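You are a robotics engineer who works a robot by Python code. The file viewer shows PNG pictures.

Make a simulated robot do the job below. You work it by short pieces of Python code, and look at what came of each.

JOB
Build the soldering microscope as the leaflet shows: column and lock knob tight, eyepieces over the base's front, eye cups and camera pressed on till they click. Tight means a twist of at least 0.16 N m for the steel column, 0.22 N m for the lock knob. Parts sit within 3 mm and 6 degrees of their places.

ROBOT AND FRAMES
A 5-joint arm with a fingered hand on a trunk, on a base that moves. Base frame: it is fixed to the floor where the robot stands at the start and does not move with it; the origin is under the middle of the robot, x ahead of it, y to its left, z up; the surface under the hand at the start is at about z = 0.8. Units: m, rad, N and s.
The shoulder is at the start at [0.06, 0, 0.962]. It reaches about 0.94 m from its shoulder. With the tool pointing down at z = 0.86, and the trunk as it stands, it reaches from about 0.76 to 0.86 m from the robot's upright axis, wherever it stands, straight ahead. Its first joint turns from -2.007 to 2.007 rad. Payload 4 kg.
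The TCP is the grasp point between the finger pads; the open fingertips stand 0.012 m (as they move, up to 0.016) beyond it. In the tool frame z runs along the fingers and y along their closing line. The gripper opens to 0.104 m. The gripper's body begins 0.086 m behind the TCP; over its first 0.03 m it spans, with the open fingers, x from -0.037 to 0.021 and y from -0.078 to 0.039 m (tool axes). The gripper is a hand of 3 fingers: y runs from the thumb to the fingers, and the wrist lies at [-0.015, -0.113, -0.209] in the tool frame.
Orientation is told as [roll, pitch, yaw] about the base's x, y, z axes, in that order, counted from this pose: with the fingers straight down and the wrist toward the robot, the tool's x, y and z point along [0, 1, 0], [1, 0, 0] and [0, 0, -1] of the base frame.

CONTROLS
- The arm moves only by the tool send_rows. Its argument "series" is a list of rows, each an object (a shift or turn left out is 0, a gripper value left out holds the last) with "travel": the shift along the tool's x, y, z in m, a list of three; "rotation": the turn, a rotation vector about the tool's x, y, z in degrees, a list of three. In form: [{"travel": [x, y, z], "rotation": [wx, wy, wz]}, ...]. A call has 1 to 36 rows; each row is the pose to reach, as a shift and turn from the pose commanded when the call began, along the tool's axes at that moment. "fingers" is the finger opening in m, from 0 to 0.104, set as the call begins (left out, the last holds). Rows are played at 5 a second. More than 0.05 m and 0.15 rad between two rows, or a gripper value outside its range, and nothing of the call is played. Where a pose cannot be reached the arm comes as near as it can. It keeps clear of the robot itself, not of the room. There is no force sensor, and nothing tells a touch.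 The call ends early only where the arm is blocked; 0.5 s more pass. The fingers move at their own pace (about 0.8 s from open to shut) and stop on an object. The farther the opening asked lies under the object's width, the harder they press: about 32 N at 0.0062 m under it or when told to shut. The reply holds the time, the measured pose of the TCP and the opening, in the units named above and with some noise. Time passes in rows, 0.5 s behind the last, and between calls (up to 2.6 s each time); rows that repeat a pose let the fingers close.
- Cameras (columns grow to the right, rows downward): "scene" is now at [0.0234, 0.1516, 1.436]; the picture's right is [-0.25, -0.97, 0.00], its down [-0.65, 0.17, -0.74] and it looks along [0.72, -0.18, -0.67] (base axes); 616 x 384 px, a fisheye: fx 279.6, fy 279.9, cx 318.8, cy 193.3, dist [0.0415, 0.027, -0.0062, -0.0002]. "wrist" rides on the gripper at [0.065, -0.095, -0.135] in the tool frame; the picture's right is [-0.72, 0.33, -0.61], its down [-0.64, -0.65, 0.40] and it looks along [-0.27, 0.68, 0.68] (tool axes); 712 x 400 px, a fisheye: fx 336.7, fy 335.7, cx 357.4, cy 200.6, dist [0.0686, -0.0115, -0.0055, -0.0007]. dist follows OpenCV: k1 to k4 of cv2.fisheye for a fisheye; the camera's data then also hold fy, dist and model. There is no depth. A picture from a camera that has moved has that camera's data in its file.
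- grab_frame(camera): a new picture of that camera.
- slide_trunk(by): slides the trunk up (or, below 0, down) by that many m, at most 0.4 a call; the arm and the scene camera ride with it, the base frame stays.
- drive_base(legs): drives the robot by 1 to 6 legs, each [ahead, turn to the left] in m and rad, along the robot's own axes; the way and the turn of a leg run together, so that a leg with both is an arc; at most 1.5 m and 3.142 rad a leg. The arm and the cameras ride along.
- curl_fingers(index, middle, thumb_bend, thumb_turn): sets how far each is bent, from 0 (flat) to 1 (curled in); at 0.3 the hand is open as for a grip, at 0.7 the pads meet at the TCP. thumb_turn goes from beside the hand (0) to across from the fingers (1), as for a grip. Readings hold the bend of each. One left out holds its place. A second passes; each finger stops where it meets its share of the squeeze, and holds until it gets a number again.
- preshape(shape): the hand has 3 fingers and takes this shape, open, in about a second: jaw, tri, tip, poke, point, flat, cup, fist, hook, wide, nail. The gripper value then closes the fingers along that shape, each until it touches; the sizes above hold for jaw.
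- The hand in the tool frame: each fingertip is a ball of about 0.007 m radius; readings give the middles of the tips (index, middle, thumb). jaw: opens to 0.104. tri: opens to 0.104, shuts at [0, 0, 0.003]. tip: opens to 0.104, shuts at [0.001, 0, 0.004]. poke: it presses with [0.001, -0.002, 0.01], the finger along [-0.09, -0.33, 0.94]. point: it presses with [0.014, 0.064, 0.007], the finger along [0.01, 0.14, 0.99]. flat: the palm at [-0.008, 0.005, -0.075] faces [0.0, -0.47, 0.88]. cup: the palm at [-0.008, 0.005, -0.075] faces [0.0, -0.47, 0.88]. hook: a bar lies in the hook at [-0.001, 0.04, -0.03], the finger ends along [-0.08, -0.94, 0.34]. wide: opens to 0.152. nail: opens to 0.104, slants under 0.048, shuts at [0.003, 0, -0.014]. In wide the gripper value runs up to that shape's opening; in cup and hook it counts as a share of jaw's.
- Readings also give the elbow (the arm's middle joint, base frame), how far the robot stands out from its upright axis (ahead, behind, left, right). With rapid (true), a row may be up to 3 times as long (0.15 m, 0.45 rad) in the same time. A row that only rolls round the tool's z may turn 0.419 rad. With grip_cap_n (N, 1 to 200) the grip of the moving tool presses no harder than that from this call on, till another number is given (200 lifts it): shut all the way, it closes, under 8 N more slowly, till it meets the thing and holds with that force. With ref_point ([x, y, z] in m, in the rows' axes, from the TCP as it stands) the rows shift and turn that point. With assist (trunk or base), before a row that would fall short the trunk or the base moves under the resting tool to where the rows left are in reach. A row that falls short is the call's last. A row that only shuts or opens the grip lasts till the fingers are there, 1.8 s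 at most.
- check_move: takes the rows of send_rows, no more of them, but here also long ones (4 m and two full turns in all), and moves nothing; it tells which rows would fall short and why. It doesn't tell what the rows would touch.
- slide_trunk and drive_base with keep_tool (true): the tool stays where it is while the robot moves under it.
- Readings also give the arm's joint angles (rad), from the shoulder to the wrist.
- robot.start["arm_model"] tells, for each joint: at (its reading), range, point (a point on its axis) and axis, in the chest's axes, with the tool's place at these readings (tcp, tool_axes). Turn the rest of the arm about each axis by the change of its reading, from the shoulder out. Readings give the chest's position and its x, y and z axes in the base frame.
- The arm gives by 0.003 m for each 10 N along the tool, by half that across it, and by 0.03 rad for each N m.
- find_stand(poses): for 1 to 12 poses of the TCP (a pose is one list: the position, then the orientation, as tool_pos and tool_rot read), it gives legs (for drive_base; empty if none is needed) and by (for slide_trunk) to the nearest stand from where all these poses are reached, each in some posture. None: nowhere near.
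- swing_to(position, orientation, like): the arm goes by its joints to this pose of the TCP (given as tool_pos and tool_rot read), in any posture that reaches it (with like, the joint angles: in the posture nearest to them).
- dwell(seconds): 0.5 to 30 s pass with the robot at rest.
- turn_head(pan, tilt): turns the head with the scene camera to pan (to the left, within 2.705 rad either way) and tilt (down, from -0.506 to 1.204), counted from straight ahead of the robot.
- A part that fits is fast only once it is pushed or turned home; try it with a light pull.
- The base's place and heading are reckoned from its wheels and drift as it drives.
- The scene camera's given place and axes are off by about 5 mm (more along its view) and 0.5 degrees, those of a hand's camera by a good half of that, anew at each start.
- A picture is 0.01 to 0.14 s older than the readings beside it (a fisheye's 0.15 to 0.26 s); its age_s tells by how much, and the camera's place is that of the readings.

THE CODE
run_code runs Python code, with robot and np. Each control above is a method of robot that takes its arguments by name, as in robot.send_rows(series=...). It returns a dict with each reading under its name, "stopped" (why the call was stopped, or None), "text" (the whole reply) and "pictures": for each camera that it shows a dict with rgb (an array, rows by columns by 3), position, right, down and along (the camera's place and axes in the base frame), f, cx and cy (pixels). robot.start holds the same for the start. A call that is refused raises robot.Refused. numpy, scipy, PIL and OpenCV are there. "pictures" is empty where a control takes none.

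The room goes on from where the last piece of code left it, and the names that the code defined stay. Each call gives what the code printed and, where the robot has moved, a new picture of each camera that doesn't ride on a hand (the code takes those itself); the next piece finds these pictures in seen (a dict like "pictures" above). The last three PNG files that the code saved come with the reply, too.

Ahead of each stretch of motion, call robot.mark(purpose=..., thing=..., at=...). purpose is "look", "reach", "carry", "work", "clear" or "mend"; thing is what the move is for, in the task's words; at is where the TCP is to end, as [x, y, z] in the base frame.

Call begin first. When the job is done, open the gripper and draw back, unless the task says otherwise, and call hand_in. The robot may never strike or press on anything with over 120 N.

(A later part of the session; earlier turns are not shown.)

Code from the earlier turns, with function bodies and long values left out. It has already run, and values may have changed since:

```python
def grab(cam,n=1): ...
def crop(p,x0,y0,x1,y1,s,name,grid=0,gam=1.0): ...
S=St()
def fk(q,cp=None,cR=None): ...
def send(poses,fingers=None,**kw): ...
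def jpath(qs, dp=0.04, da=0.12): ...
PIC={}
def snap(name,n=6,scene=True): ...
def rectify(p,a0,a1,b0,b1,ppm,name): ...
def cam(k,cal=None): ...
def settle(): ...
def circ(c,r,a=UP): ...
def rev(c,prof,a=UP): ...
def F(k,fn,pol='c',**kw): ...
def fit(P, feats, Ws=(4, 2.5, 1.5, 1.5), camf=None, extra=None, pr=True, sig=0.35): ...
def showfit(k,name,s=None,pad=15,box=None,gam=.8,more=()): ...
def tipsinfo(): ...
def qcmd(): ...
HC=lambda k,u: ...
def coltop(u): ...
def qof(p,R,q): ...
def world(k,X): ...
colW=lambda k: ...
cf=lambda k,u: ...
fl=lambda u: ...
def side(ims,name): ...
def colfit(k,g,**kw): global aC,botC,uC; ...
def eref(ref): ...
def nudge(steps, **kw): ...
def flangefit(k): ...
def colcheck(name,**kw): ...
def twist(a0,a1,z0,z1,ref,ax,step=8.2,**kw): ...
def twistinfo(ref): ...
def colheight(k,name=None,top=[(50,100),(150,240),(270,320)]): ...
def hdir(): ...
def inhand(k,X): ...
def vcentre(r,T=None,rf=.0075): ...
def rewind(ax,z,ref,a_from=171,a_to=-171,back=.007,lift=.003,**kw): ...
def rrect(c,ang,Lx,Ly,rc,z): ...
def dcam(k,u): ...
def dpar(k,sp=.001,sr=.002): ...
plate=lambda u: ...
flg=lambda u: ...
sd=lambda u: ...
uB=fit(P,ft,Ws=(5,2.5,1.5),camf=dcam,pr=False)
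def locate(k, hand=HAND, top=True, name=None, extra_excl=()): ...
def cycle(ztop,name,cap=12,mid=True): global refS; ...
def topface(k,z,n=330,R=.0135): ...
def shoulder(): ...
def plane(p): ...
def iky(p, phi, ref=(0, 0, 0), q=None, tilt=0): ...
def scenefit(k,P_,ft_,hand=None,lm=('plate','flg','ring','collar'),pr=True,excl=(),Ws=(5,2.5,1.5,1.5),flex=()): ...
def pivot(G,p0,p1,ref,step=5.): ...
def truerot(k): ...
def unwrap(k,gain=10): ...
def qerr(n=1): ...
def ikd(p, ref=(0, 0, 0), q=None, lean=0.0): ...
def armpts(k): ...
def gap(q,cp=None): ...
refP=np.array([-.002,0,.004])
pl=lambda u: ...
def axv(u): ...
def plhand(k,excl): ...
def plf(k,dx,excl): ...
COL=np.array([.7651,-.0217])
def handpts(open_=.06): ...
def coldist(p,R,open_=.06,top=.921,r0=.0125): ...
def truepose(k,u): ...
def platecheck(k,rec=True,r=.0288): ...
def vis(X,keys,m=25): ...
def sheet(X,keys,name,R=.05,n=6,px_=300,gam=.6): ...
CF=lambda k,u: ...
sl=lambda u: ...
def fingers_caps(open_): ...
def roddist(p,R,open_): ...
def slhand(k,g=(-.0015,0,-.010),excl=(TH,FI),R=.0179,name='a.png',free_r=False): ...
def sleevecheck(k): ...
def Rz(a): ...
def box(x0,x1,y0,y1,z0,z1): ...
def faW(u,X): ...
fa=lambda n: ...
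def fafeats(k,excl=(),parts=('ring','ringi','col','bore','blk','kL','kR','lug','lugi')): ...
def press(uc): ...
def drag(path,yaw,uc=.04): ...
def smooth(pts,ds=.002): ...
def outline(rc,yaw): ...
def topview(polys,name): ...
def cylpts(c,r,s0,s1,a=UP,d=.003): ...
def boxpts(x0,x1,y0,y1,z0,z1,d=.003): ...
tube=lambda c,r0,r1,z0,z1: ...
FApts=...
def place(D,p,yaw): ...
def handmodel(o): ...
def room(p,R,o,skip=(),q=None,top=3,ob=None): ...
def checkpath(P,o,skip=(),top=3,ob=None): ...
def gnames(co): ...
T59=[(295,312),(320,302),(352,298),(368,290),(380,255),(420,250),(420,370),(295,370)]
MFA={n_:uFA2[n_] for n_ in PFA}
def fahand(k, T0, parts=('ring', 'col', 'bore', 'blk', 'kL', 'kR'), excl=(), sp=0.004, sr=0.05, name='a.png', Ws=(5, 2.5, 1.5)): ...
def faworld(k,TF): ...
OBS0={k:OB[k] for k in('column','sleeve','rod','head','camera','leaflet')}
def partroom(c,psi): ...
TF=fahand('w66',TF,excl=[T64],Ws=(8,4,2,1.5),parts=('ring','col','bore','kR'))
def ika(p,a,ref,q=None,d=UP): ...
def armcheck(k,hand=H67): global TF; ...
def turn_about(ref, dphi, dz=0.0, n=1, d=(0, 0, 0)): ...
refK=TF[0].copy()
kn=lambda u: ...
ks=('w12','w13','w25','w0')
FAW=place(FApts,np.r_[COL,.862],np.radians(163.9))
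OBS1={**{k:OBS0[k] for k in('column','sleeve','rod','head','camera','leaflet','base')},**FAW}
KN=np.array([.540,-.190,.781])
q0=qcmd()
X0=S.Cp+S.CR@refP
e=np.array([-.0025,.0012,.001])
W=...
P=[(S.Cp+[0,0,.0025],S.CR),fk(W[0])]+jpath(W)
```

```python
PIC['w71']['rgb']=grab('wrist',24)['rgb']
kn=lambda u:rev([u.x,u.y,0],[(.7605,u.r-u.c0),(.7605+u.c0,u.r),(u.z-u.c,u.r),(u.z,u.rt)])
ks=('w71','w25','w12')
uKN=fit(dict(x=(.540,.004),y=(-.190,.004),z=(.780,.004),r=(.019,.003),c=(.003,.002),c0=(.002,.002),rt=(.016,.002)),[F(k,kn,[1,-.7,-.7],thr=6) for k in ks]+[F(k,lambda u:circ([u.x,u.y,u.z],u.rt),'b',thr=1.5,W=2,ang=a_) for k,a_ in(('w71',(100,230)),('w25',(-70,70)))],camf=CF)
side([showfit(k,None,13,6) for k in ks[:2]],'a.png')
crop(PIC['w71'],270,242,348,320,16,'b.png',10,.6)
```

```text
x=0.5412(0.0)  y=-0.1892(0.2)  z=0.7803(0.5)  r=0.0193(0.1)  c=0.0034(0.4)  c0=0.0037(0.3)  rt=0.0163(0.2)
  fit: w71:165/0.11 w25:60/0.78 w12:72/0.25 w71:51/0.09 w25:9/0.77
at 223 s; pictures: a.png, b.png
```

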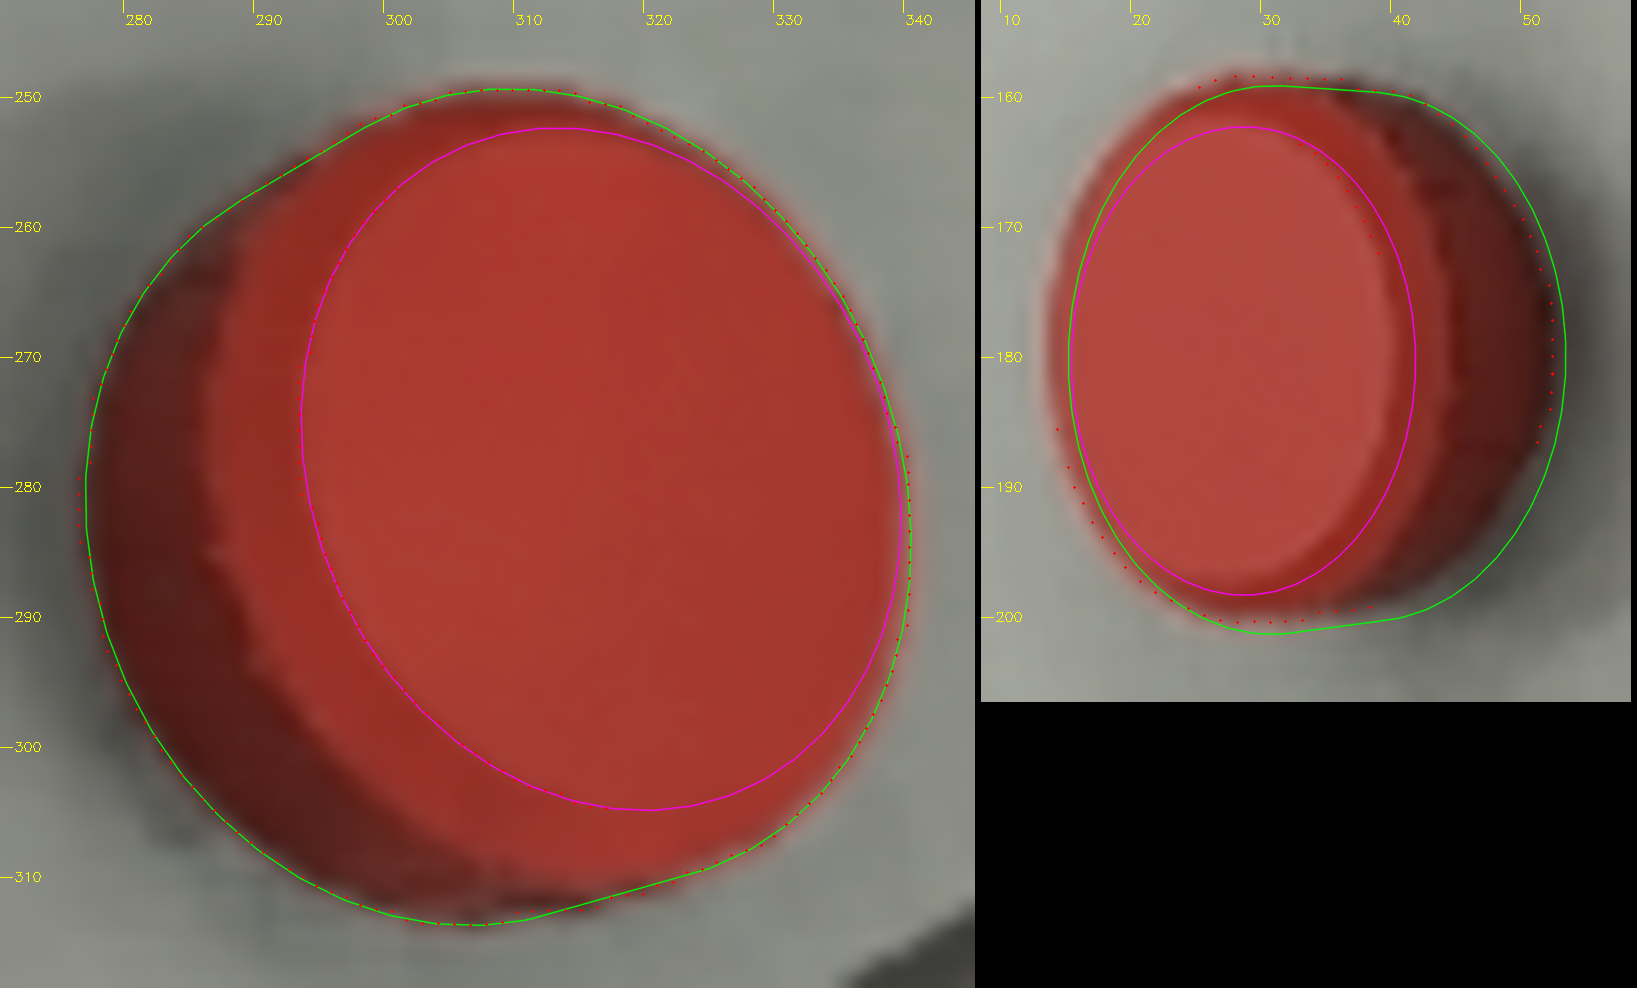

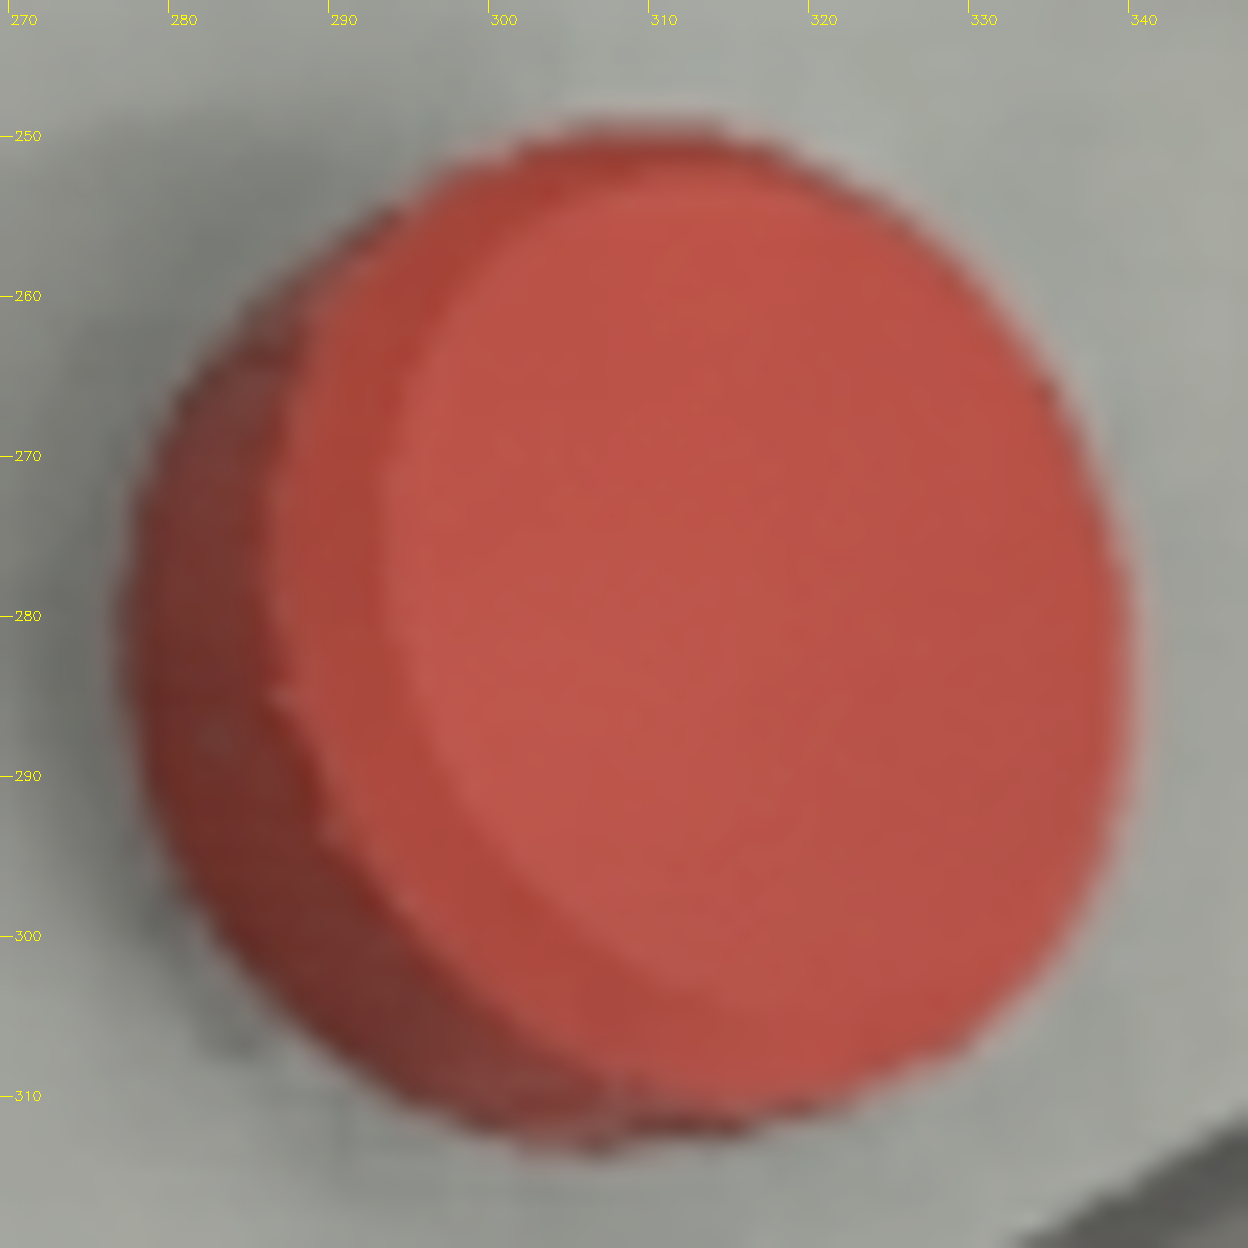

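```python
nudge([[.0012,.0011,-.008],[.0014,.0011,-.02],[.0014,.0011,-.029],[.0014,.0011,-.0318]],ref=refP,fingers=.054);settle();snap('72',10,False);twistinfo(refP)
KR,KH,KC,KT,KC0=.0192,.020,.0034,.0163,.0037
def knobfeats(k,excl,cf=lambda u:[u.x,u.y,u.z],af=axv):
    # c = middle of the top face, axis pointing down the knob
    return [F(k,lambda u:rev(cf(u),[(0,KT),(KC,KR),(KH-KC0,KR)],af(u)),[1,-.7,-.7],thr=6,excl=excl),F(k,lambda u:circ(cf(u),KT,af(u)),'b',thr=1.2,W=2,ang=(110,220),excl=excl),F(k,lambda u:circ(np.array(cf(u))+KC*af(u),KR,af(u)),'b',thr=2,W=2,ang=(120,210),excl=excl)]
def knobhand(k,g,excl,sa=.05,sy=.002):
    h=fit(dict(x=(g[0],.002),y=(g[1],sy),z=(g[2],.003),a=(0,sa),b=(0,sa)),knobfeats(k,excl),camf=HC);showfit(k,'a.png',12,12);return h
h=knobhand('w72',(-.002,0,-.0055),[T59],.004)
```

```text
t 223.9 stop None pos [0.5426, -0.1891, 0.773] rpy [0.0, 0.004, -1.005] open 0.0548 bend [0.5, 0.5, 0.47, 1.0] q [1.012, 1.07, 0.0, 2.251, 0.0, -0.822, 0.002] chest [0.2536, 0.1407, 1.2085] xyh [0.2531, 0.1411, 0.014]
  err mm [-3.  -0.1 -1.2] deg [ 0.19  0.12 -0.51]
ref [ 0.5394 -0.1911  0.7709] err mm [-4.5 -1.   0.7] rot err mrad [ 3.   1.9 -5.6] dq7 0.0019
t 224.4 bend [0.49, 0.49, 0.49, 1.0] open 0.0536 tips [[0.0055, 0.0341, 0.0039], [-0.011, 0.0337, 0.0044], [0.0005, -0.0354, 0.0032]] h [ 0.0249  0.0243 -0.0302] v [ 0.0236  0.0238 -0.0188]
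x=-0.0002(0.1)  y=-0.0000(0.3)  z=-0.0070(0.4)  a=0.0031(3.1)  b=-0.0007(3.3)
  fit: w72:125/0.25 w72:49/0.17 w72:50/0.16
at 224 s; pictures: scene, w.png, a.png
```

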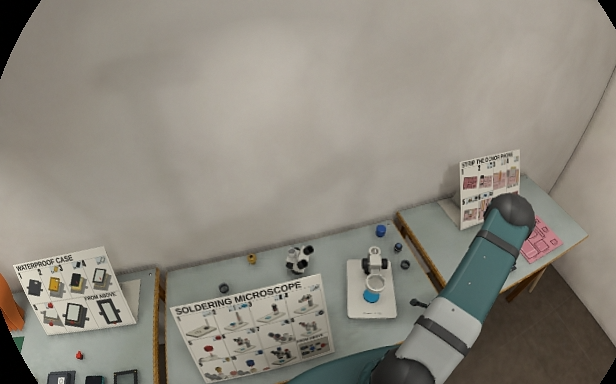

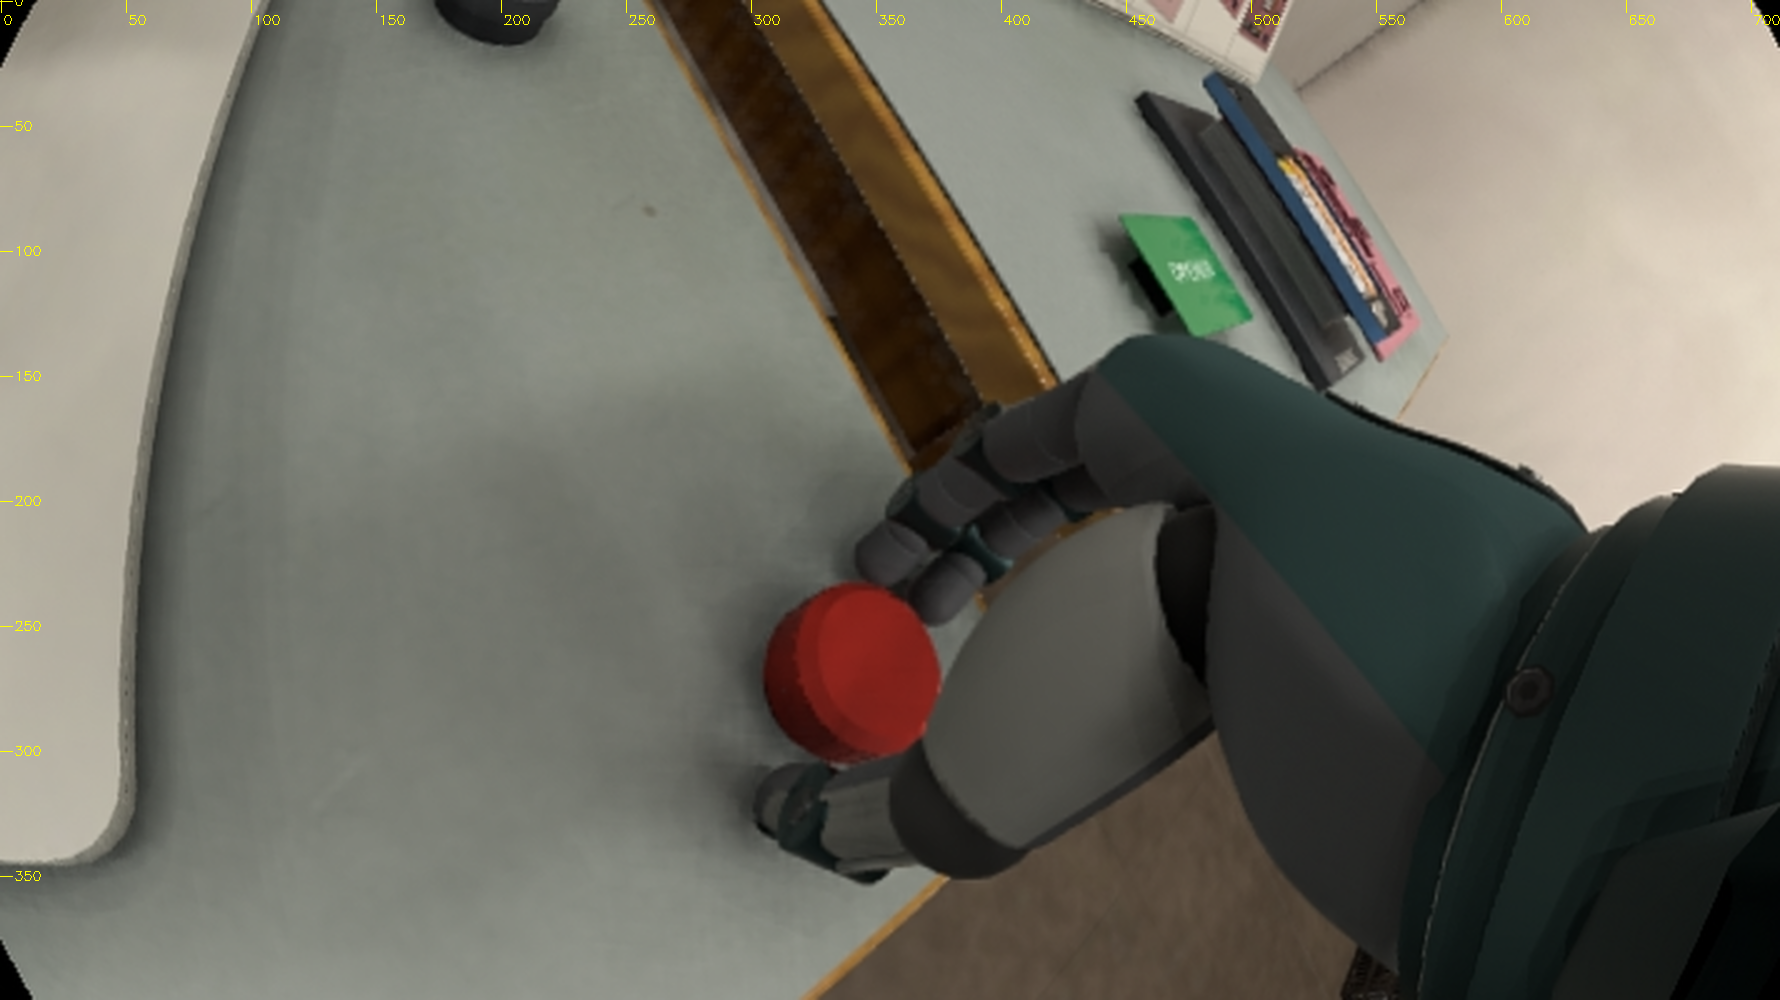

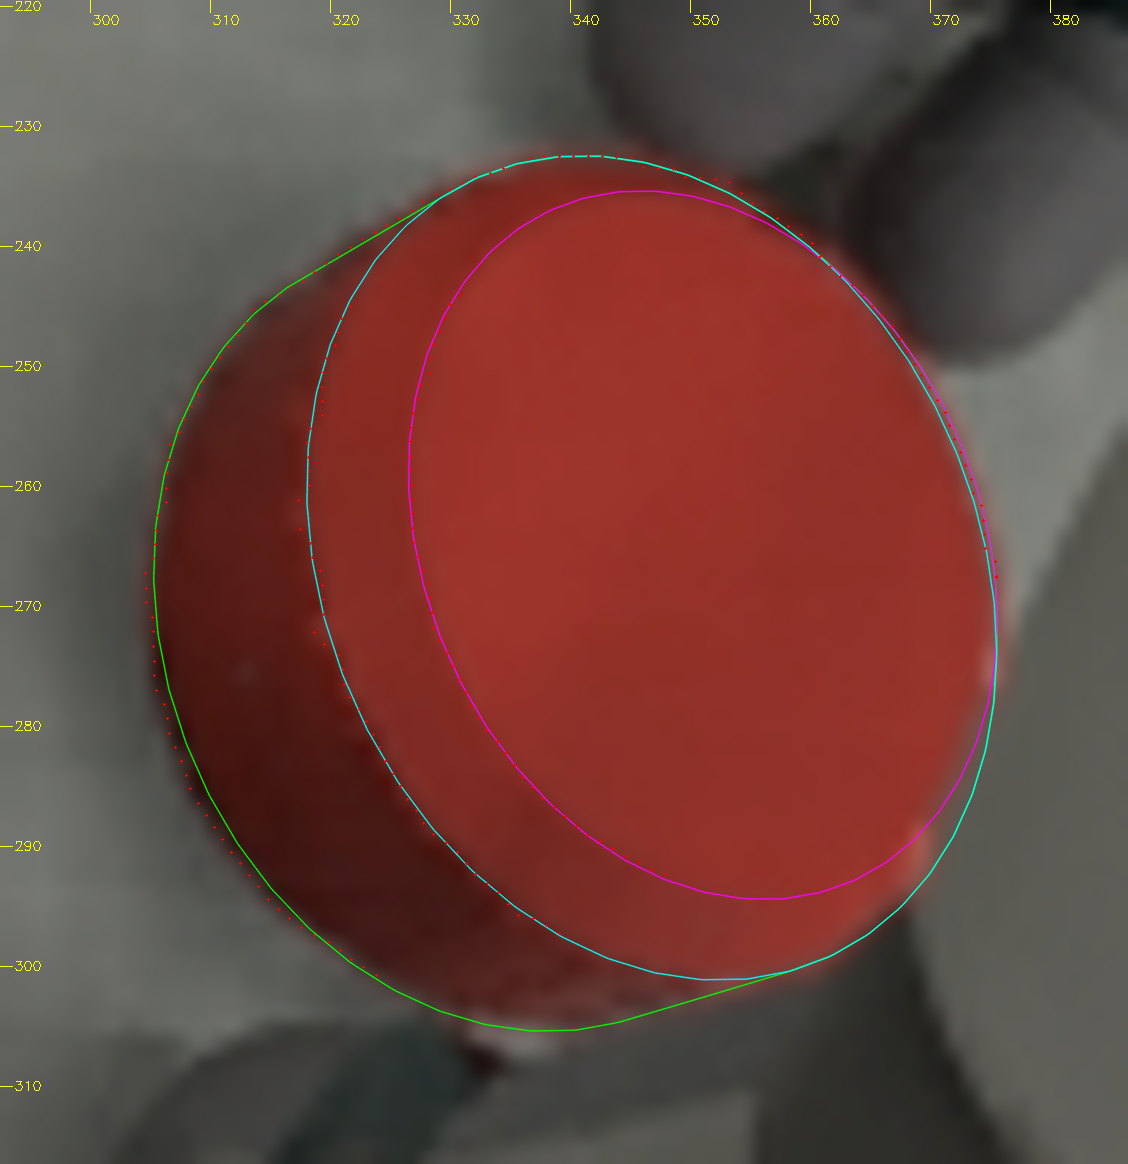

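```python
nudge([S.CR@[.0011,0,0]]*3,fingers=.01,grip_cap_n=8);tipsinfo()
refN=np.array([-.0018,-.001,.013])
robot.mark(purpose='carry',thing='lock knob',at=[COL[0],COL[1],.926])
q0=qcmd();X0=S.Cp+S.CR@refN;e=np.array([-.0022,.0005,.0008])
W=[ikd(X0+[0,0,.004],refN,q0),ikd(X0+[.002,0,.05],refN,q0),ikd([.61,-.165,.895],refN,q0),ikd([.70,-.09,.945],refN,q0),ikd([.755,-.035,.945],refN,q0),ikd(np.r_[COL,.927]-e,refN,q0)]
P=[(S.Cp,S.CR),fk(W[0])]+jpath(W);checkpath(P[-6:],.036,ob=OBS1,top=2)
send(P);settle();snap('73',16);twistinfo(refN)
```

```text
t 225.4 stop None pos [0.5445, -0.1879, 0.774] rpy [-0.001, 0.005, -0.997] open 0.0305 bend [0.58, 0.59, 0.58, 1.0] q [1.009, 1.07, 0.0, 2.251, 0.0, -0.822, -0.002] chest [0.2536, 0.1406, 1.2085] xyh [0.2531, 0.1411, 0.014]
  err mm [-2.   0.5 -0.2] deg [ 0.21  0.2  -0.21]
t 225.4 bend [0.58, 0.59, 0.58, 1.0] open 0.0305 tips [[0.0057, 0.0234, 0.0046], [-0.0106, 0.0219, 0.0044], [-0.0009, -0.0236, 0.003]] h [ 0.0159  0.0148 -0.0207] v [ 0.0178  0.0167 -0.0118]
[ 0.653 -0.136  0.937] knobs-thumb 98.8 | ring-thumb 100.8
[ 0.68  -0.113  0.952] knobs-thumb 75.2 | block-thumb 87.2
[ 0.706 -0.084  0.958] knobs-thumb 54.4 | block-thumb 61.4
[ 0.733 -0.056  0.96 ] column-index 43.0 | block-thumb 43.6
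[ 0.761 -0.03   0.955] column-index 29.2 | block-thumb 35.9
[ 0.769 -0.021  0.939] column-thumb 15.6 | collar-thumb 20.2
t 228.6 stop None pos [0.768, -0.0192, 0.9401] rpy [0.003, 0.003, -0.379] open 0.03 bend [0.59, 0.59, 0.57, 1.0] q [0.384, 0.581, 0.0, 2.227, 0.0, -0.307, 0.007] chest [0.2534, 0.1409, 1.2085] xyh [0.2531, 0.1411, 0.014]
  err mm [-0.9  1.7  0.9] deg [ 0.22  0.1  -0.31]
ref [ 0.7657 -0.0221  0.9276] err mm [-1.6  0.1  1.4] rot err mrad [ 5.8  1.1 -3.7] dq7 0.0073
t 229.1 bend [0.59, 0.59, 0.57, 1.0] open 0.03 tips [[0.0061, 0.0208, 0.0039], [-0.0106, 0.021, 0.0037], [0.0002, -0.0249, 0.003]] h [ 0.0143  0.0145 -0.0217] v [ 0.0156  0.0156 -0.0126]
at 229 s; pictures: scene, w.png
```

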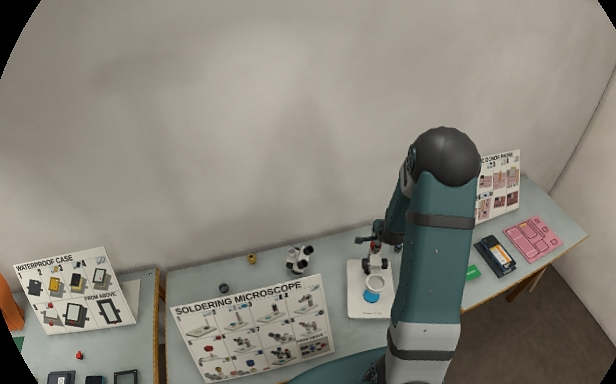

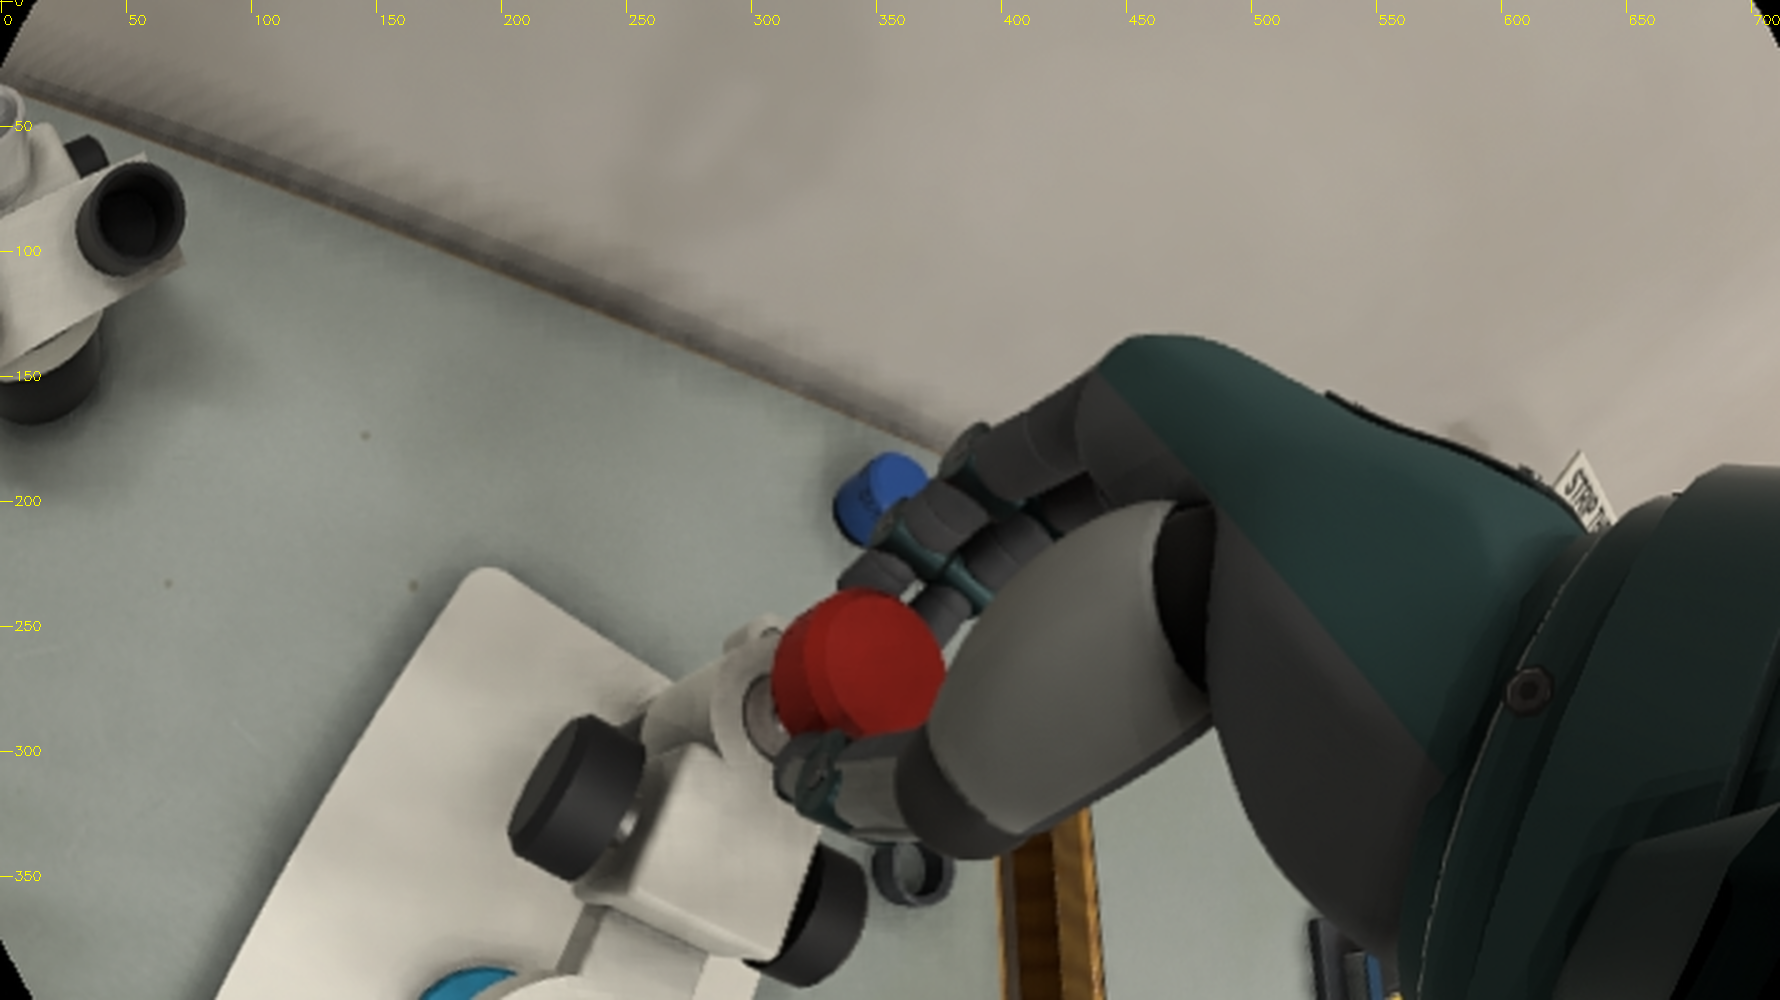

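```python
H73=[(305,268),(312,250),(335,228),(352,200),(385,165),(440,128),(712,128),(712,400),(440,400),(385,348),(330,335),(305,320),(306,295),(310,285)]
TK=[(306,312),(312,293),(335,289),(368,288),(374,274),(386,250),(420,250),(420,370),(305,370)]
FAWP=dict(fx=(uB.x,.00015),fy=(uB.y,.00015),fz=(.862,.0005),fyaw=(np.radians(163.9),.01),fa=(0,.004),fb=(0,.004))
def standfit(k,hand,extraP={},extraF=[],parts=('col','bore','kL','kR'),lm=('plate',),pr=True,more=()):
    P_={n_:(v_,0) for n_,v_ in MFA.items()};P_.update(FAWP);P_.update(extraP)
    D=dict(col=F(k,fa('col'),'b',thr=4,excl=[hand],occ=[fa('blk')]),bore=F(k,fa('bore'),'d',thr=8,excl=[hand]),kL=F(k,fa('kL'),'d',thr=10,excl=[hand],occ=[fa('blkB'),fa('colB')]),kR=F(k,fa('kR'),'d',thr=10,excl=[hand],occ=[fa('blkB'),fa('colB')]),ring=F(k,fa('ring'),'c',thr=5,excl=[hand],occ=[fa('blkB'),fa('neck')]))
    P={n_:(v_,0) for n_,v_ in uB.items() if n_[0]!='w' and not n_.startswith('top')};P.update(dpar(k));P.update(P_)
    ft=[F(k,plate,'b',excl=[hand]+list(more),thr=6,occ=[fa('colB'),fa('blkB'),fa('kL'),fa('kR'),fa('neck'),fa('ring'),fa('lug')])]
    return fit(P,ft+[D[n_] for n_ in parts]+extraF,Ws=(4,2,1.5),camf=dcam,pr=pr)
def knobcheck(k,g,hand=H73,excl=(TK,),sy=.0004):
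    u=standfit(k,hand);showfit(k,'b.png',box=(150,210,380,400));p,R=truepose(k,u);h=knobhand(k,g,excl,sy=sy)
    b=np.array([h.x,h.y,h.z])+KH*axv(h);B=p+R@b;print('underside in hand',b.round(4),'off axis mm',((B[:2]-[u.fx,u.fy])*1000).round(2),'z %.4f'%B[2],'axis',(R@axv(h)).round(3));return b,B,h
b,B,h=knobcheck('w73',(-.002,-.0018,-.007))
```

```text
w73x=0.0010(0.4)  w73y=-0.0000(0.4)  w73z=-0.0001(0.4)  w73a=0.0015(1.3)  w73b=0.0026(1.2)  w73c=-0.0006(0.7)  fx=0.7649(0.1)  fy=-0.0214(0.1)  fz=0.8618(0.3)  fyaw=2.8607(1.8)  fa=0.0006(2.9)  fb=-0.0053(3.3)
  fit: w73:249/0.06 w73:34/0.17 w73:34/0.18 w73:85/0.19 w73:85/0.27
x=-0.0013(0.2)  y=-0.0017(0.3)  z=-0.0095(0.4)  a=-0.0001(5.7)  b=-0.0285(5.9)
  fit: w73:107/0.22 w73:43/0.16 w73:36/0.19
underside in hand [-0.0013 -0.0022  0.0105] off axis mm [0.45 0.32] z 0.9296 axis [-0.03   0.018 -0.999]
at 229 s; pictures: b.png, a.png
```

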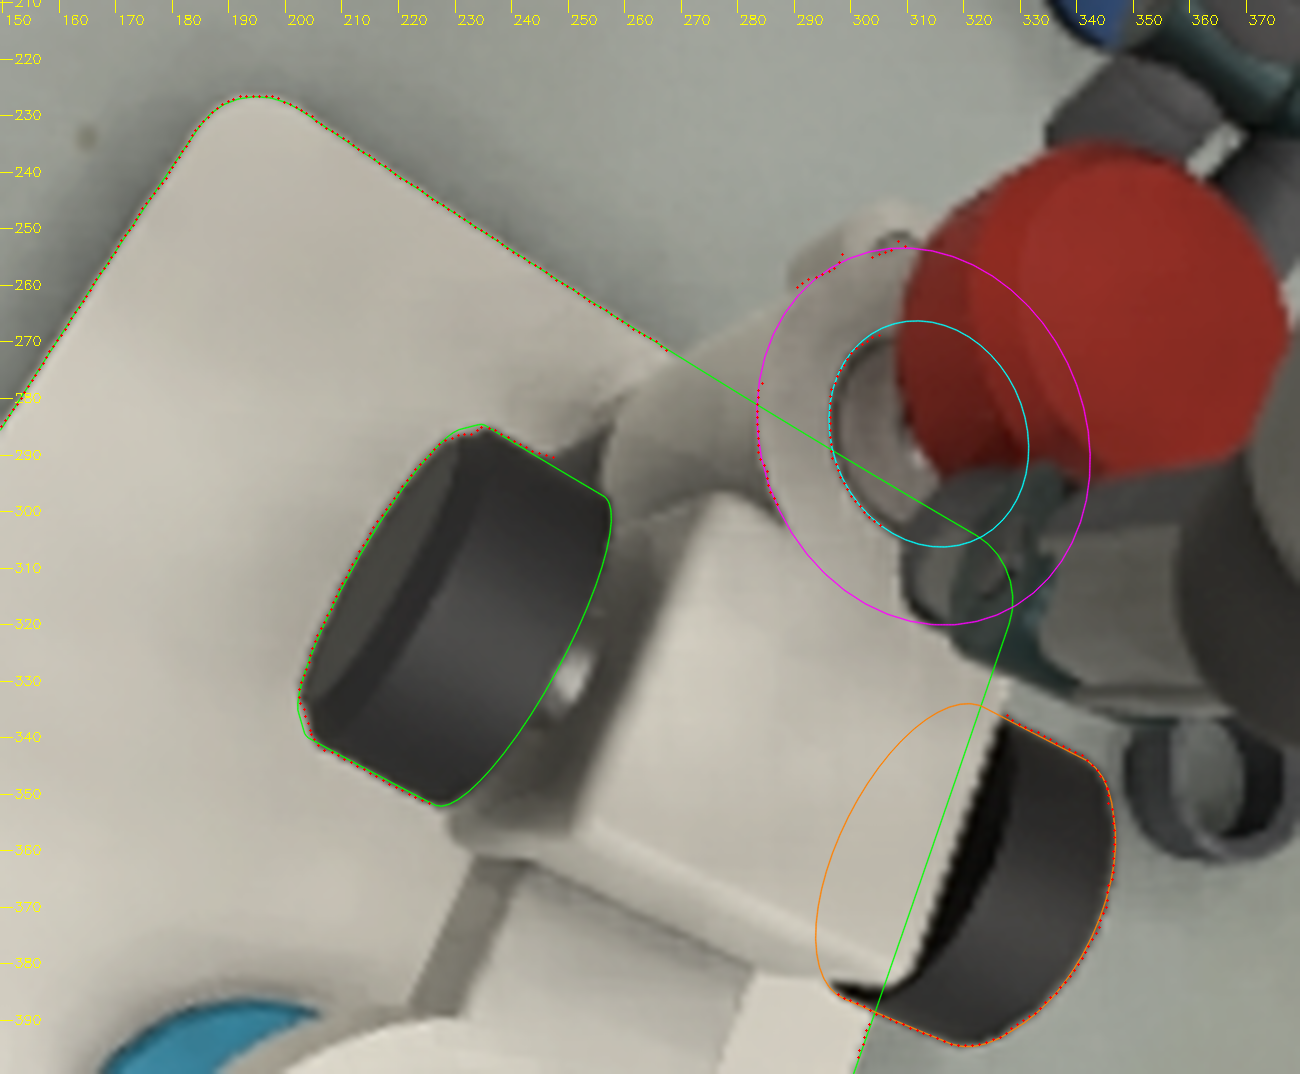

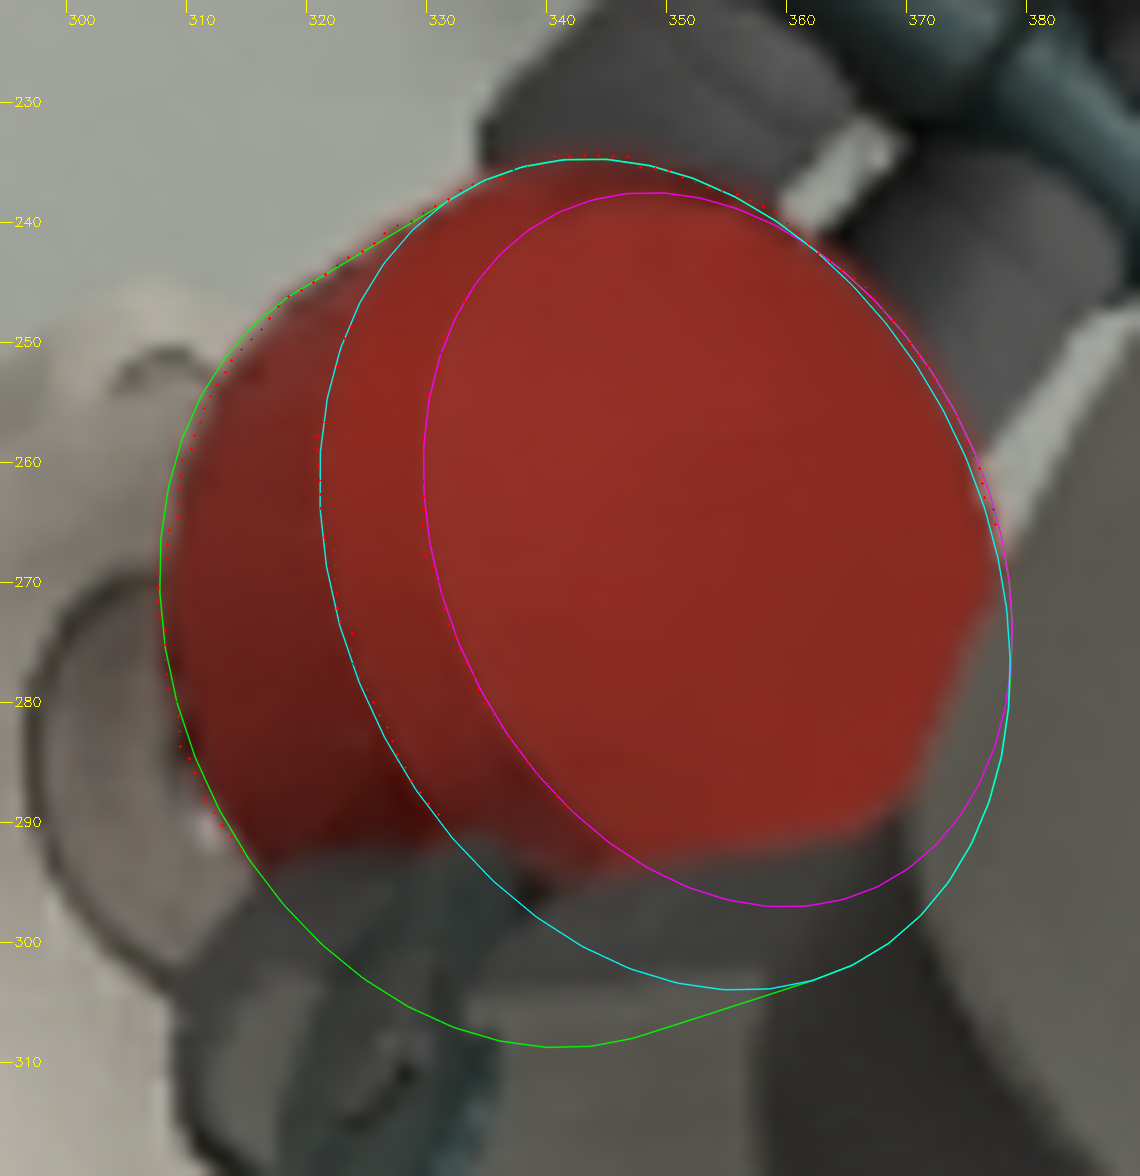

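```python
refN=b.copy()
nudge([[-.0003,-.0002,-.004],[-.0003,-.0002,-.0075]],ref=refN);settle();snap('74',16,False);b,B,h=knobcheck('w74',(h.x,-.0017,h.z))
```

```text
t 230.0 stop None pos [0.7671, -0.0211, 0.931] rpy [0.003, 0.003, -0.379] open 0.03 bend [0.59, 0.59, 0.57, 1.0] q [0.386, 0.607, 0.0, 2.222, 0.0, -0.328, 0.007] chest [0.2535, 0.1409, 1.2085] xyh [0.2531, 0.1411, 0.014]
  err mm [-1.5 -0.  -0.7] deg [ 0.22  0.1  -0.28]
w74x=0.0010(0.4)  w74y=0.0006(0.4)  w74z=-0.0012(0.3)  w74a=0.0035(1.3)  w74b=0.0023(1.2)  w74c=-0.0001(0.7)  fx=0.7649(0.1)  fy=-0.0213(0.1)  fz=0.8620(0.3)  fyaw=2.8596(1.8)  fa=0.0010(3.0)  fb=-0.0040(3.4)
  fit: w74:257/0.07 w74:17/0.26 w74:22/0.18 w74:76/0.18 w74:87/0.25
x=-0.0013(0.2)  y=-0.0016(0.3)  z=-0.0094(0.4)  a=-0.0009(5.9)  b=-0.0271(6.0)
  fit: w74:107/0.23 w74:43/0.19 w74:33/0.22
underside in hand [-0.0013 -0.0022  0.0106] off axis mm [ 0.27 -0.64] z 0.9211 axis [-0.03   0.016 -0.999]
at 230 s; pictures: scene, w.png, b.png, a.png
```

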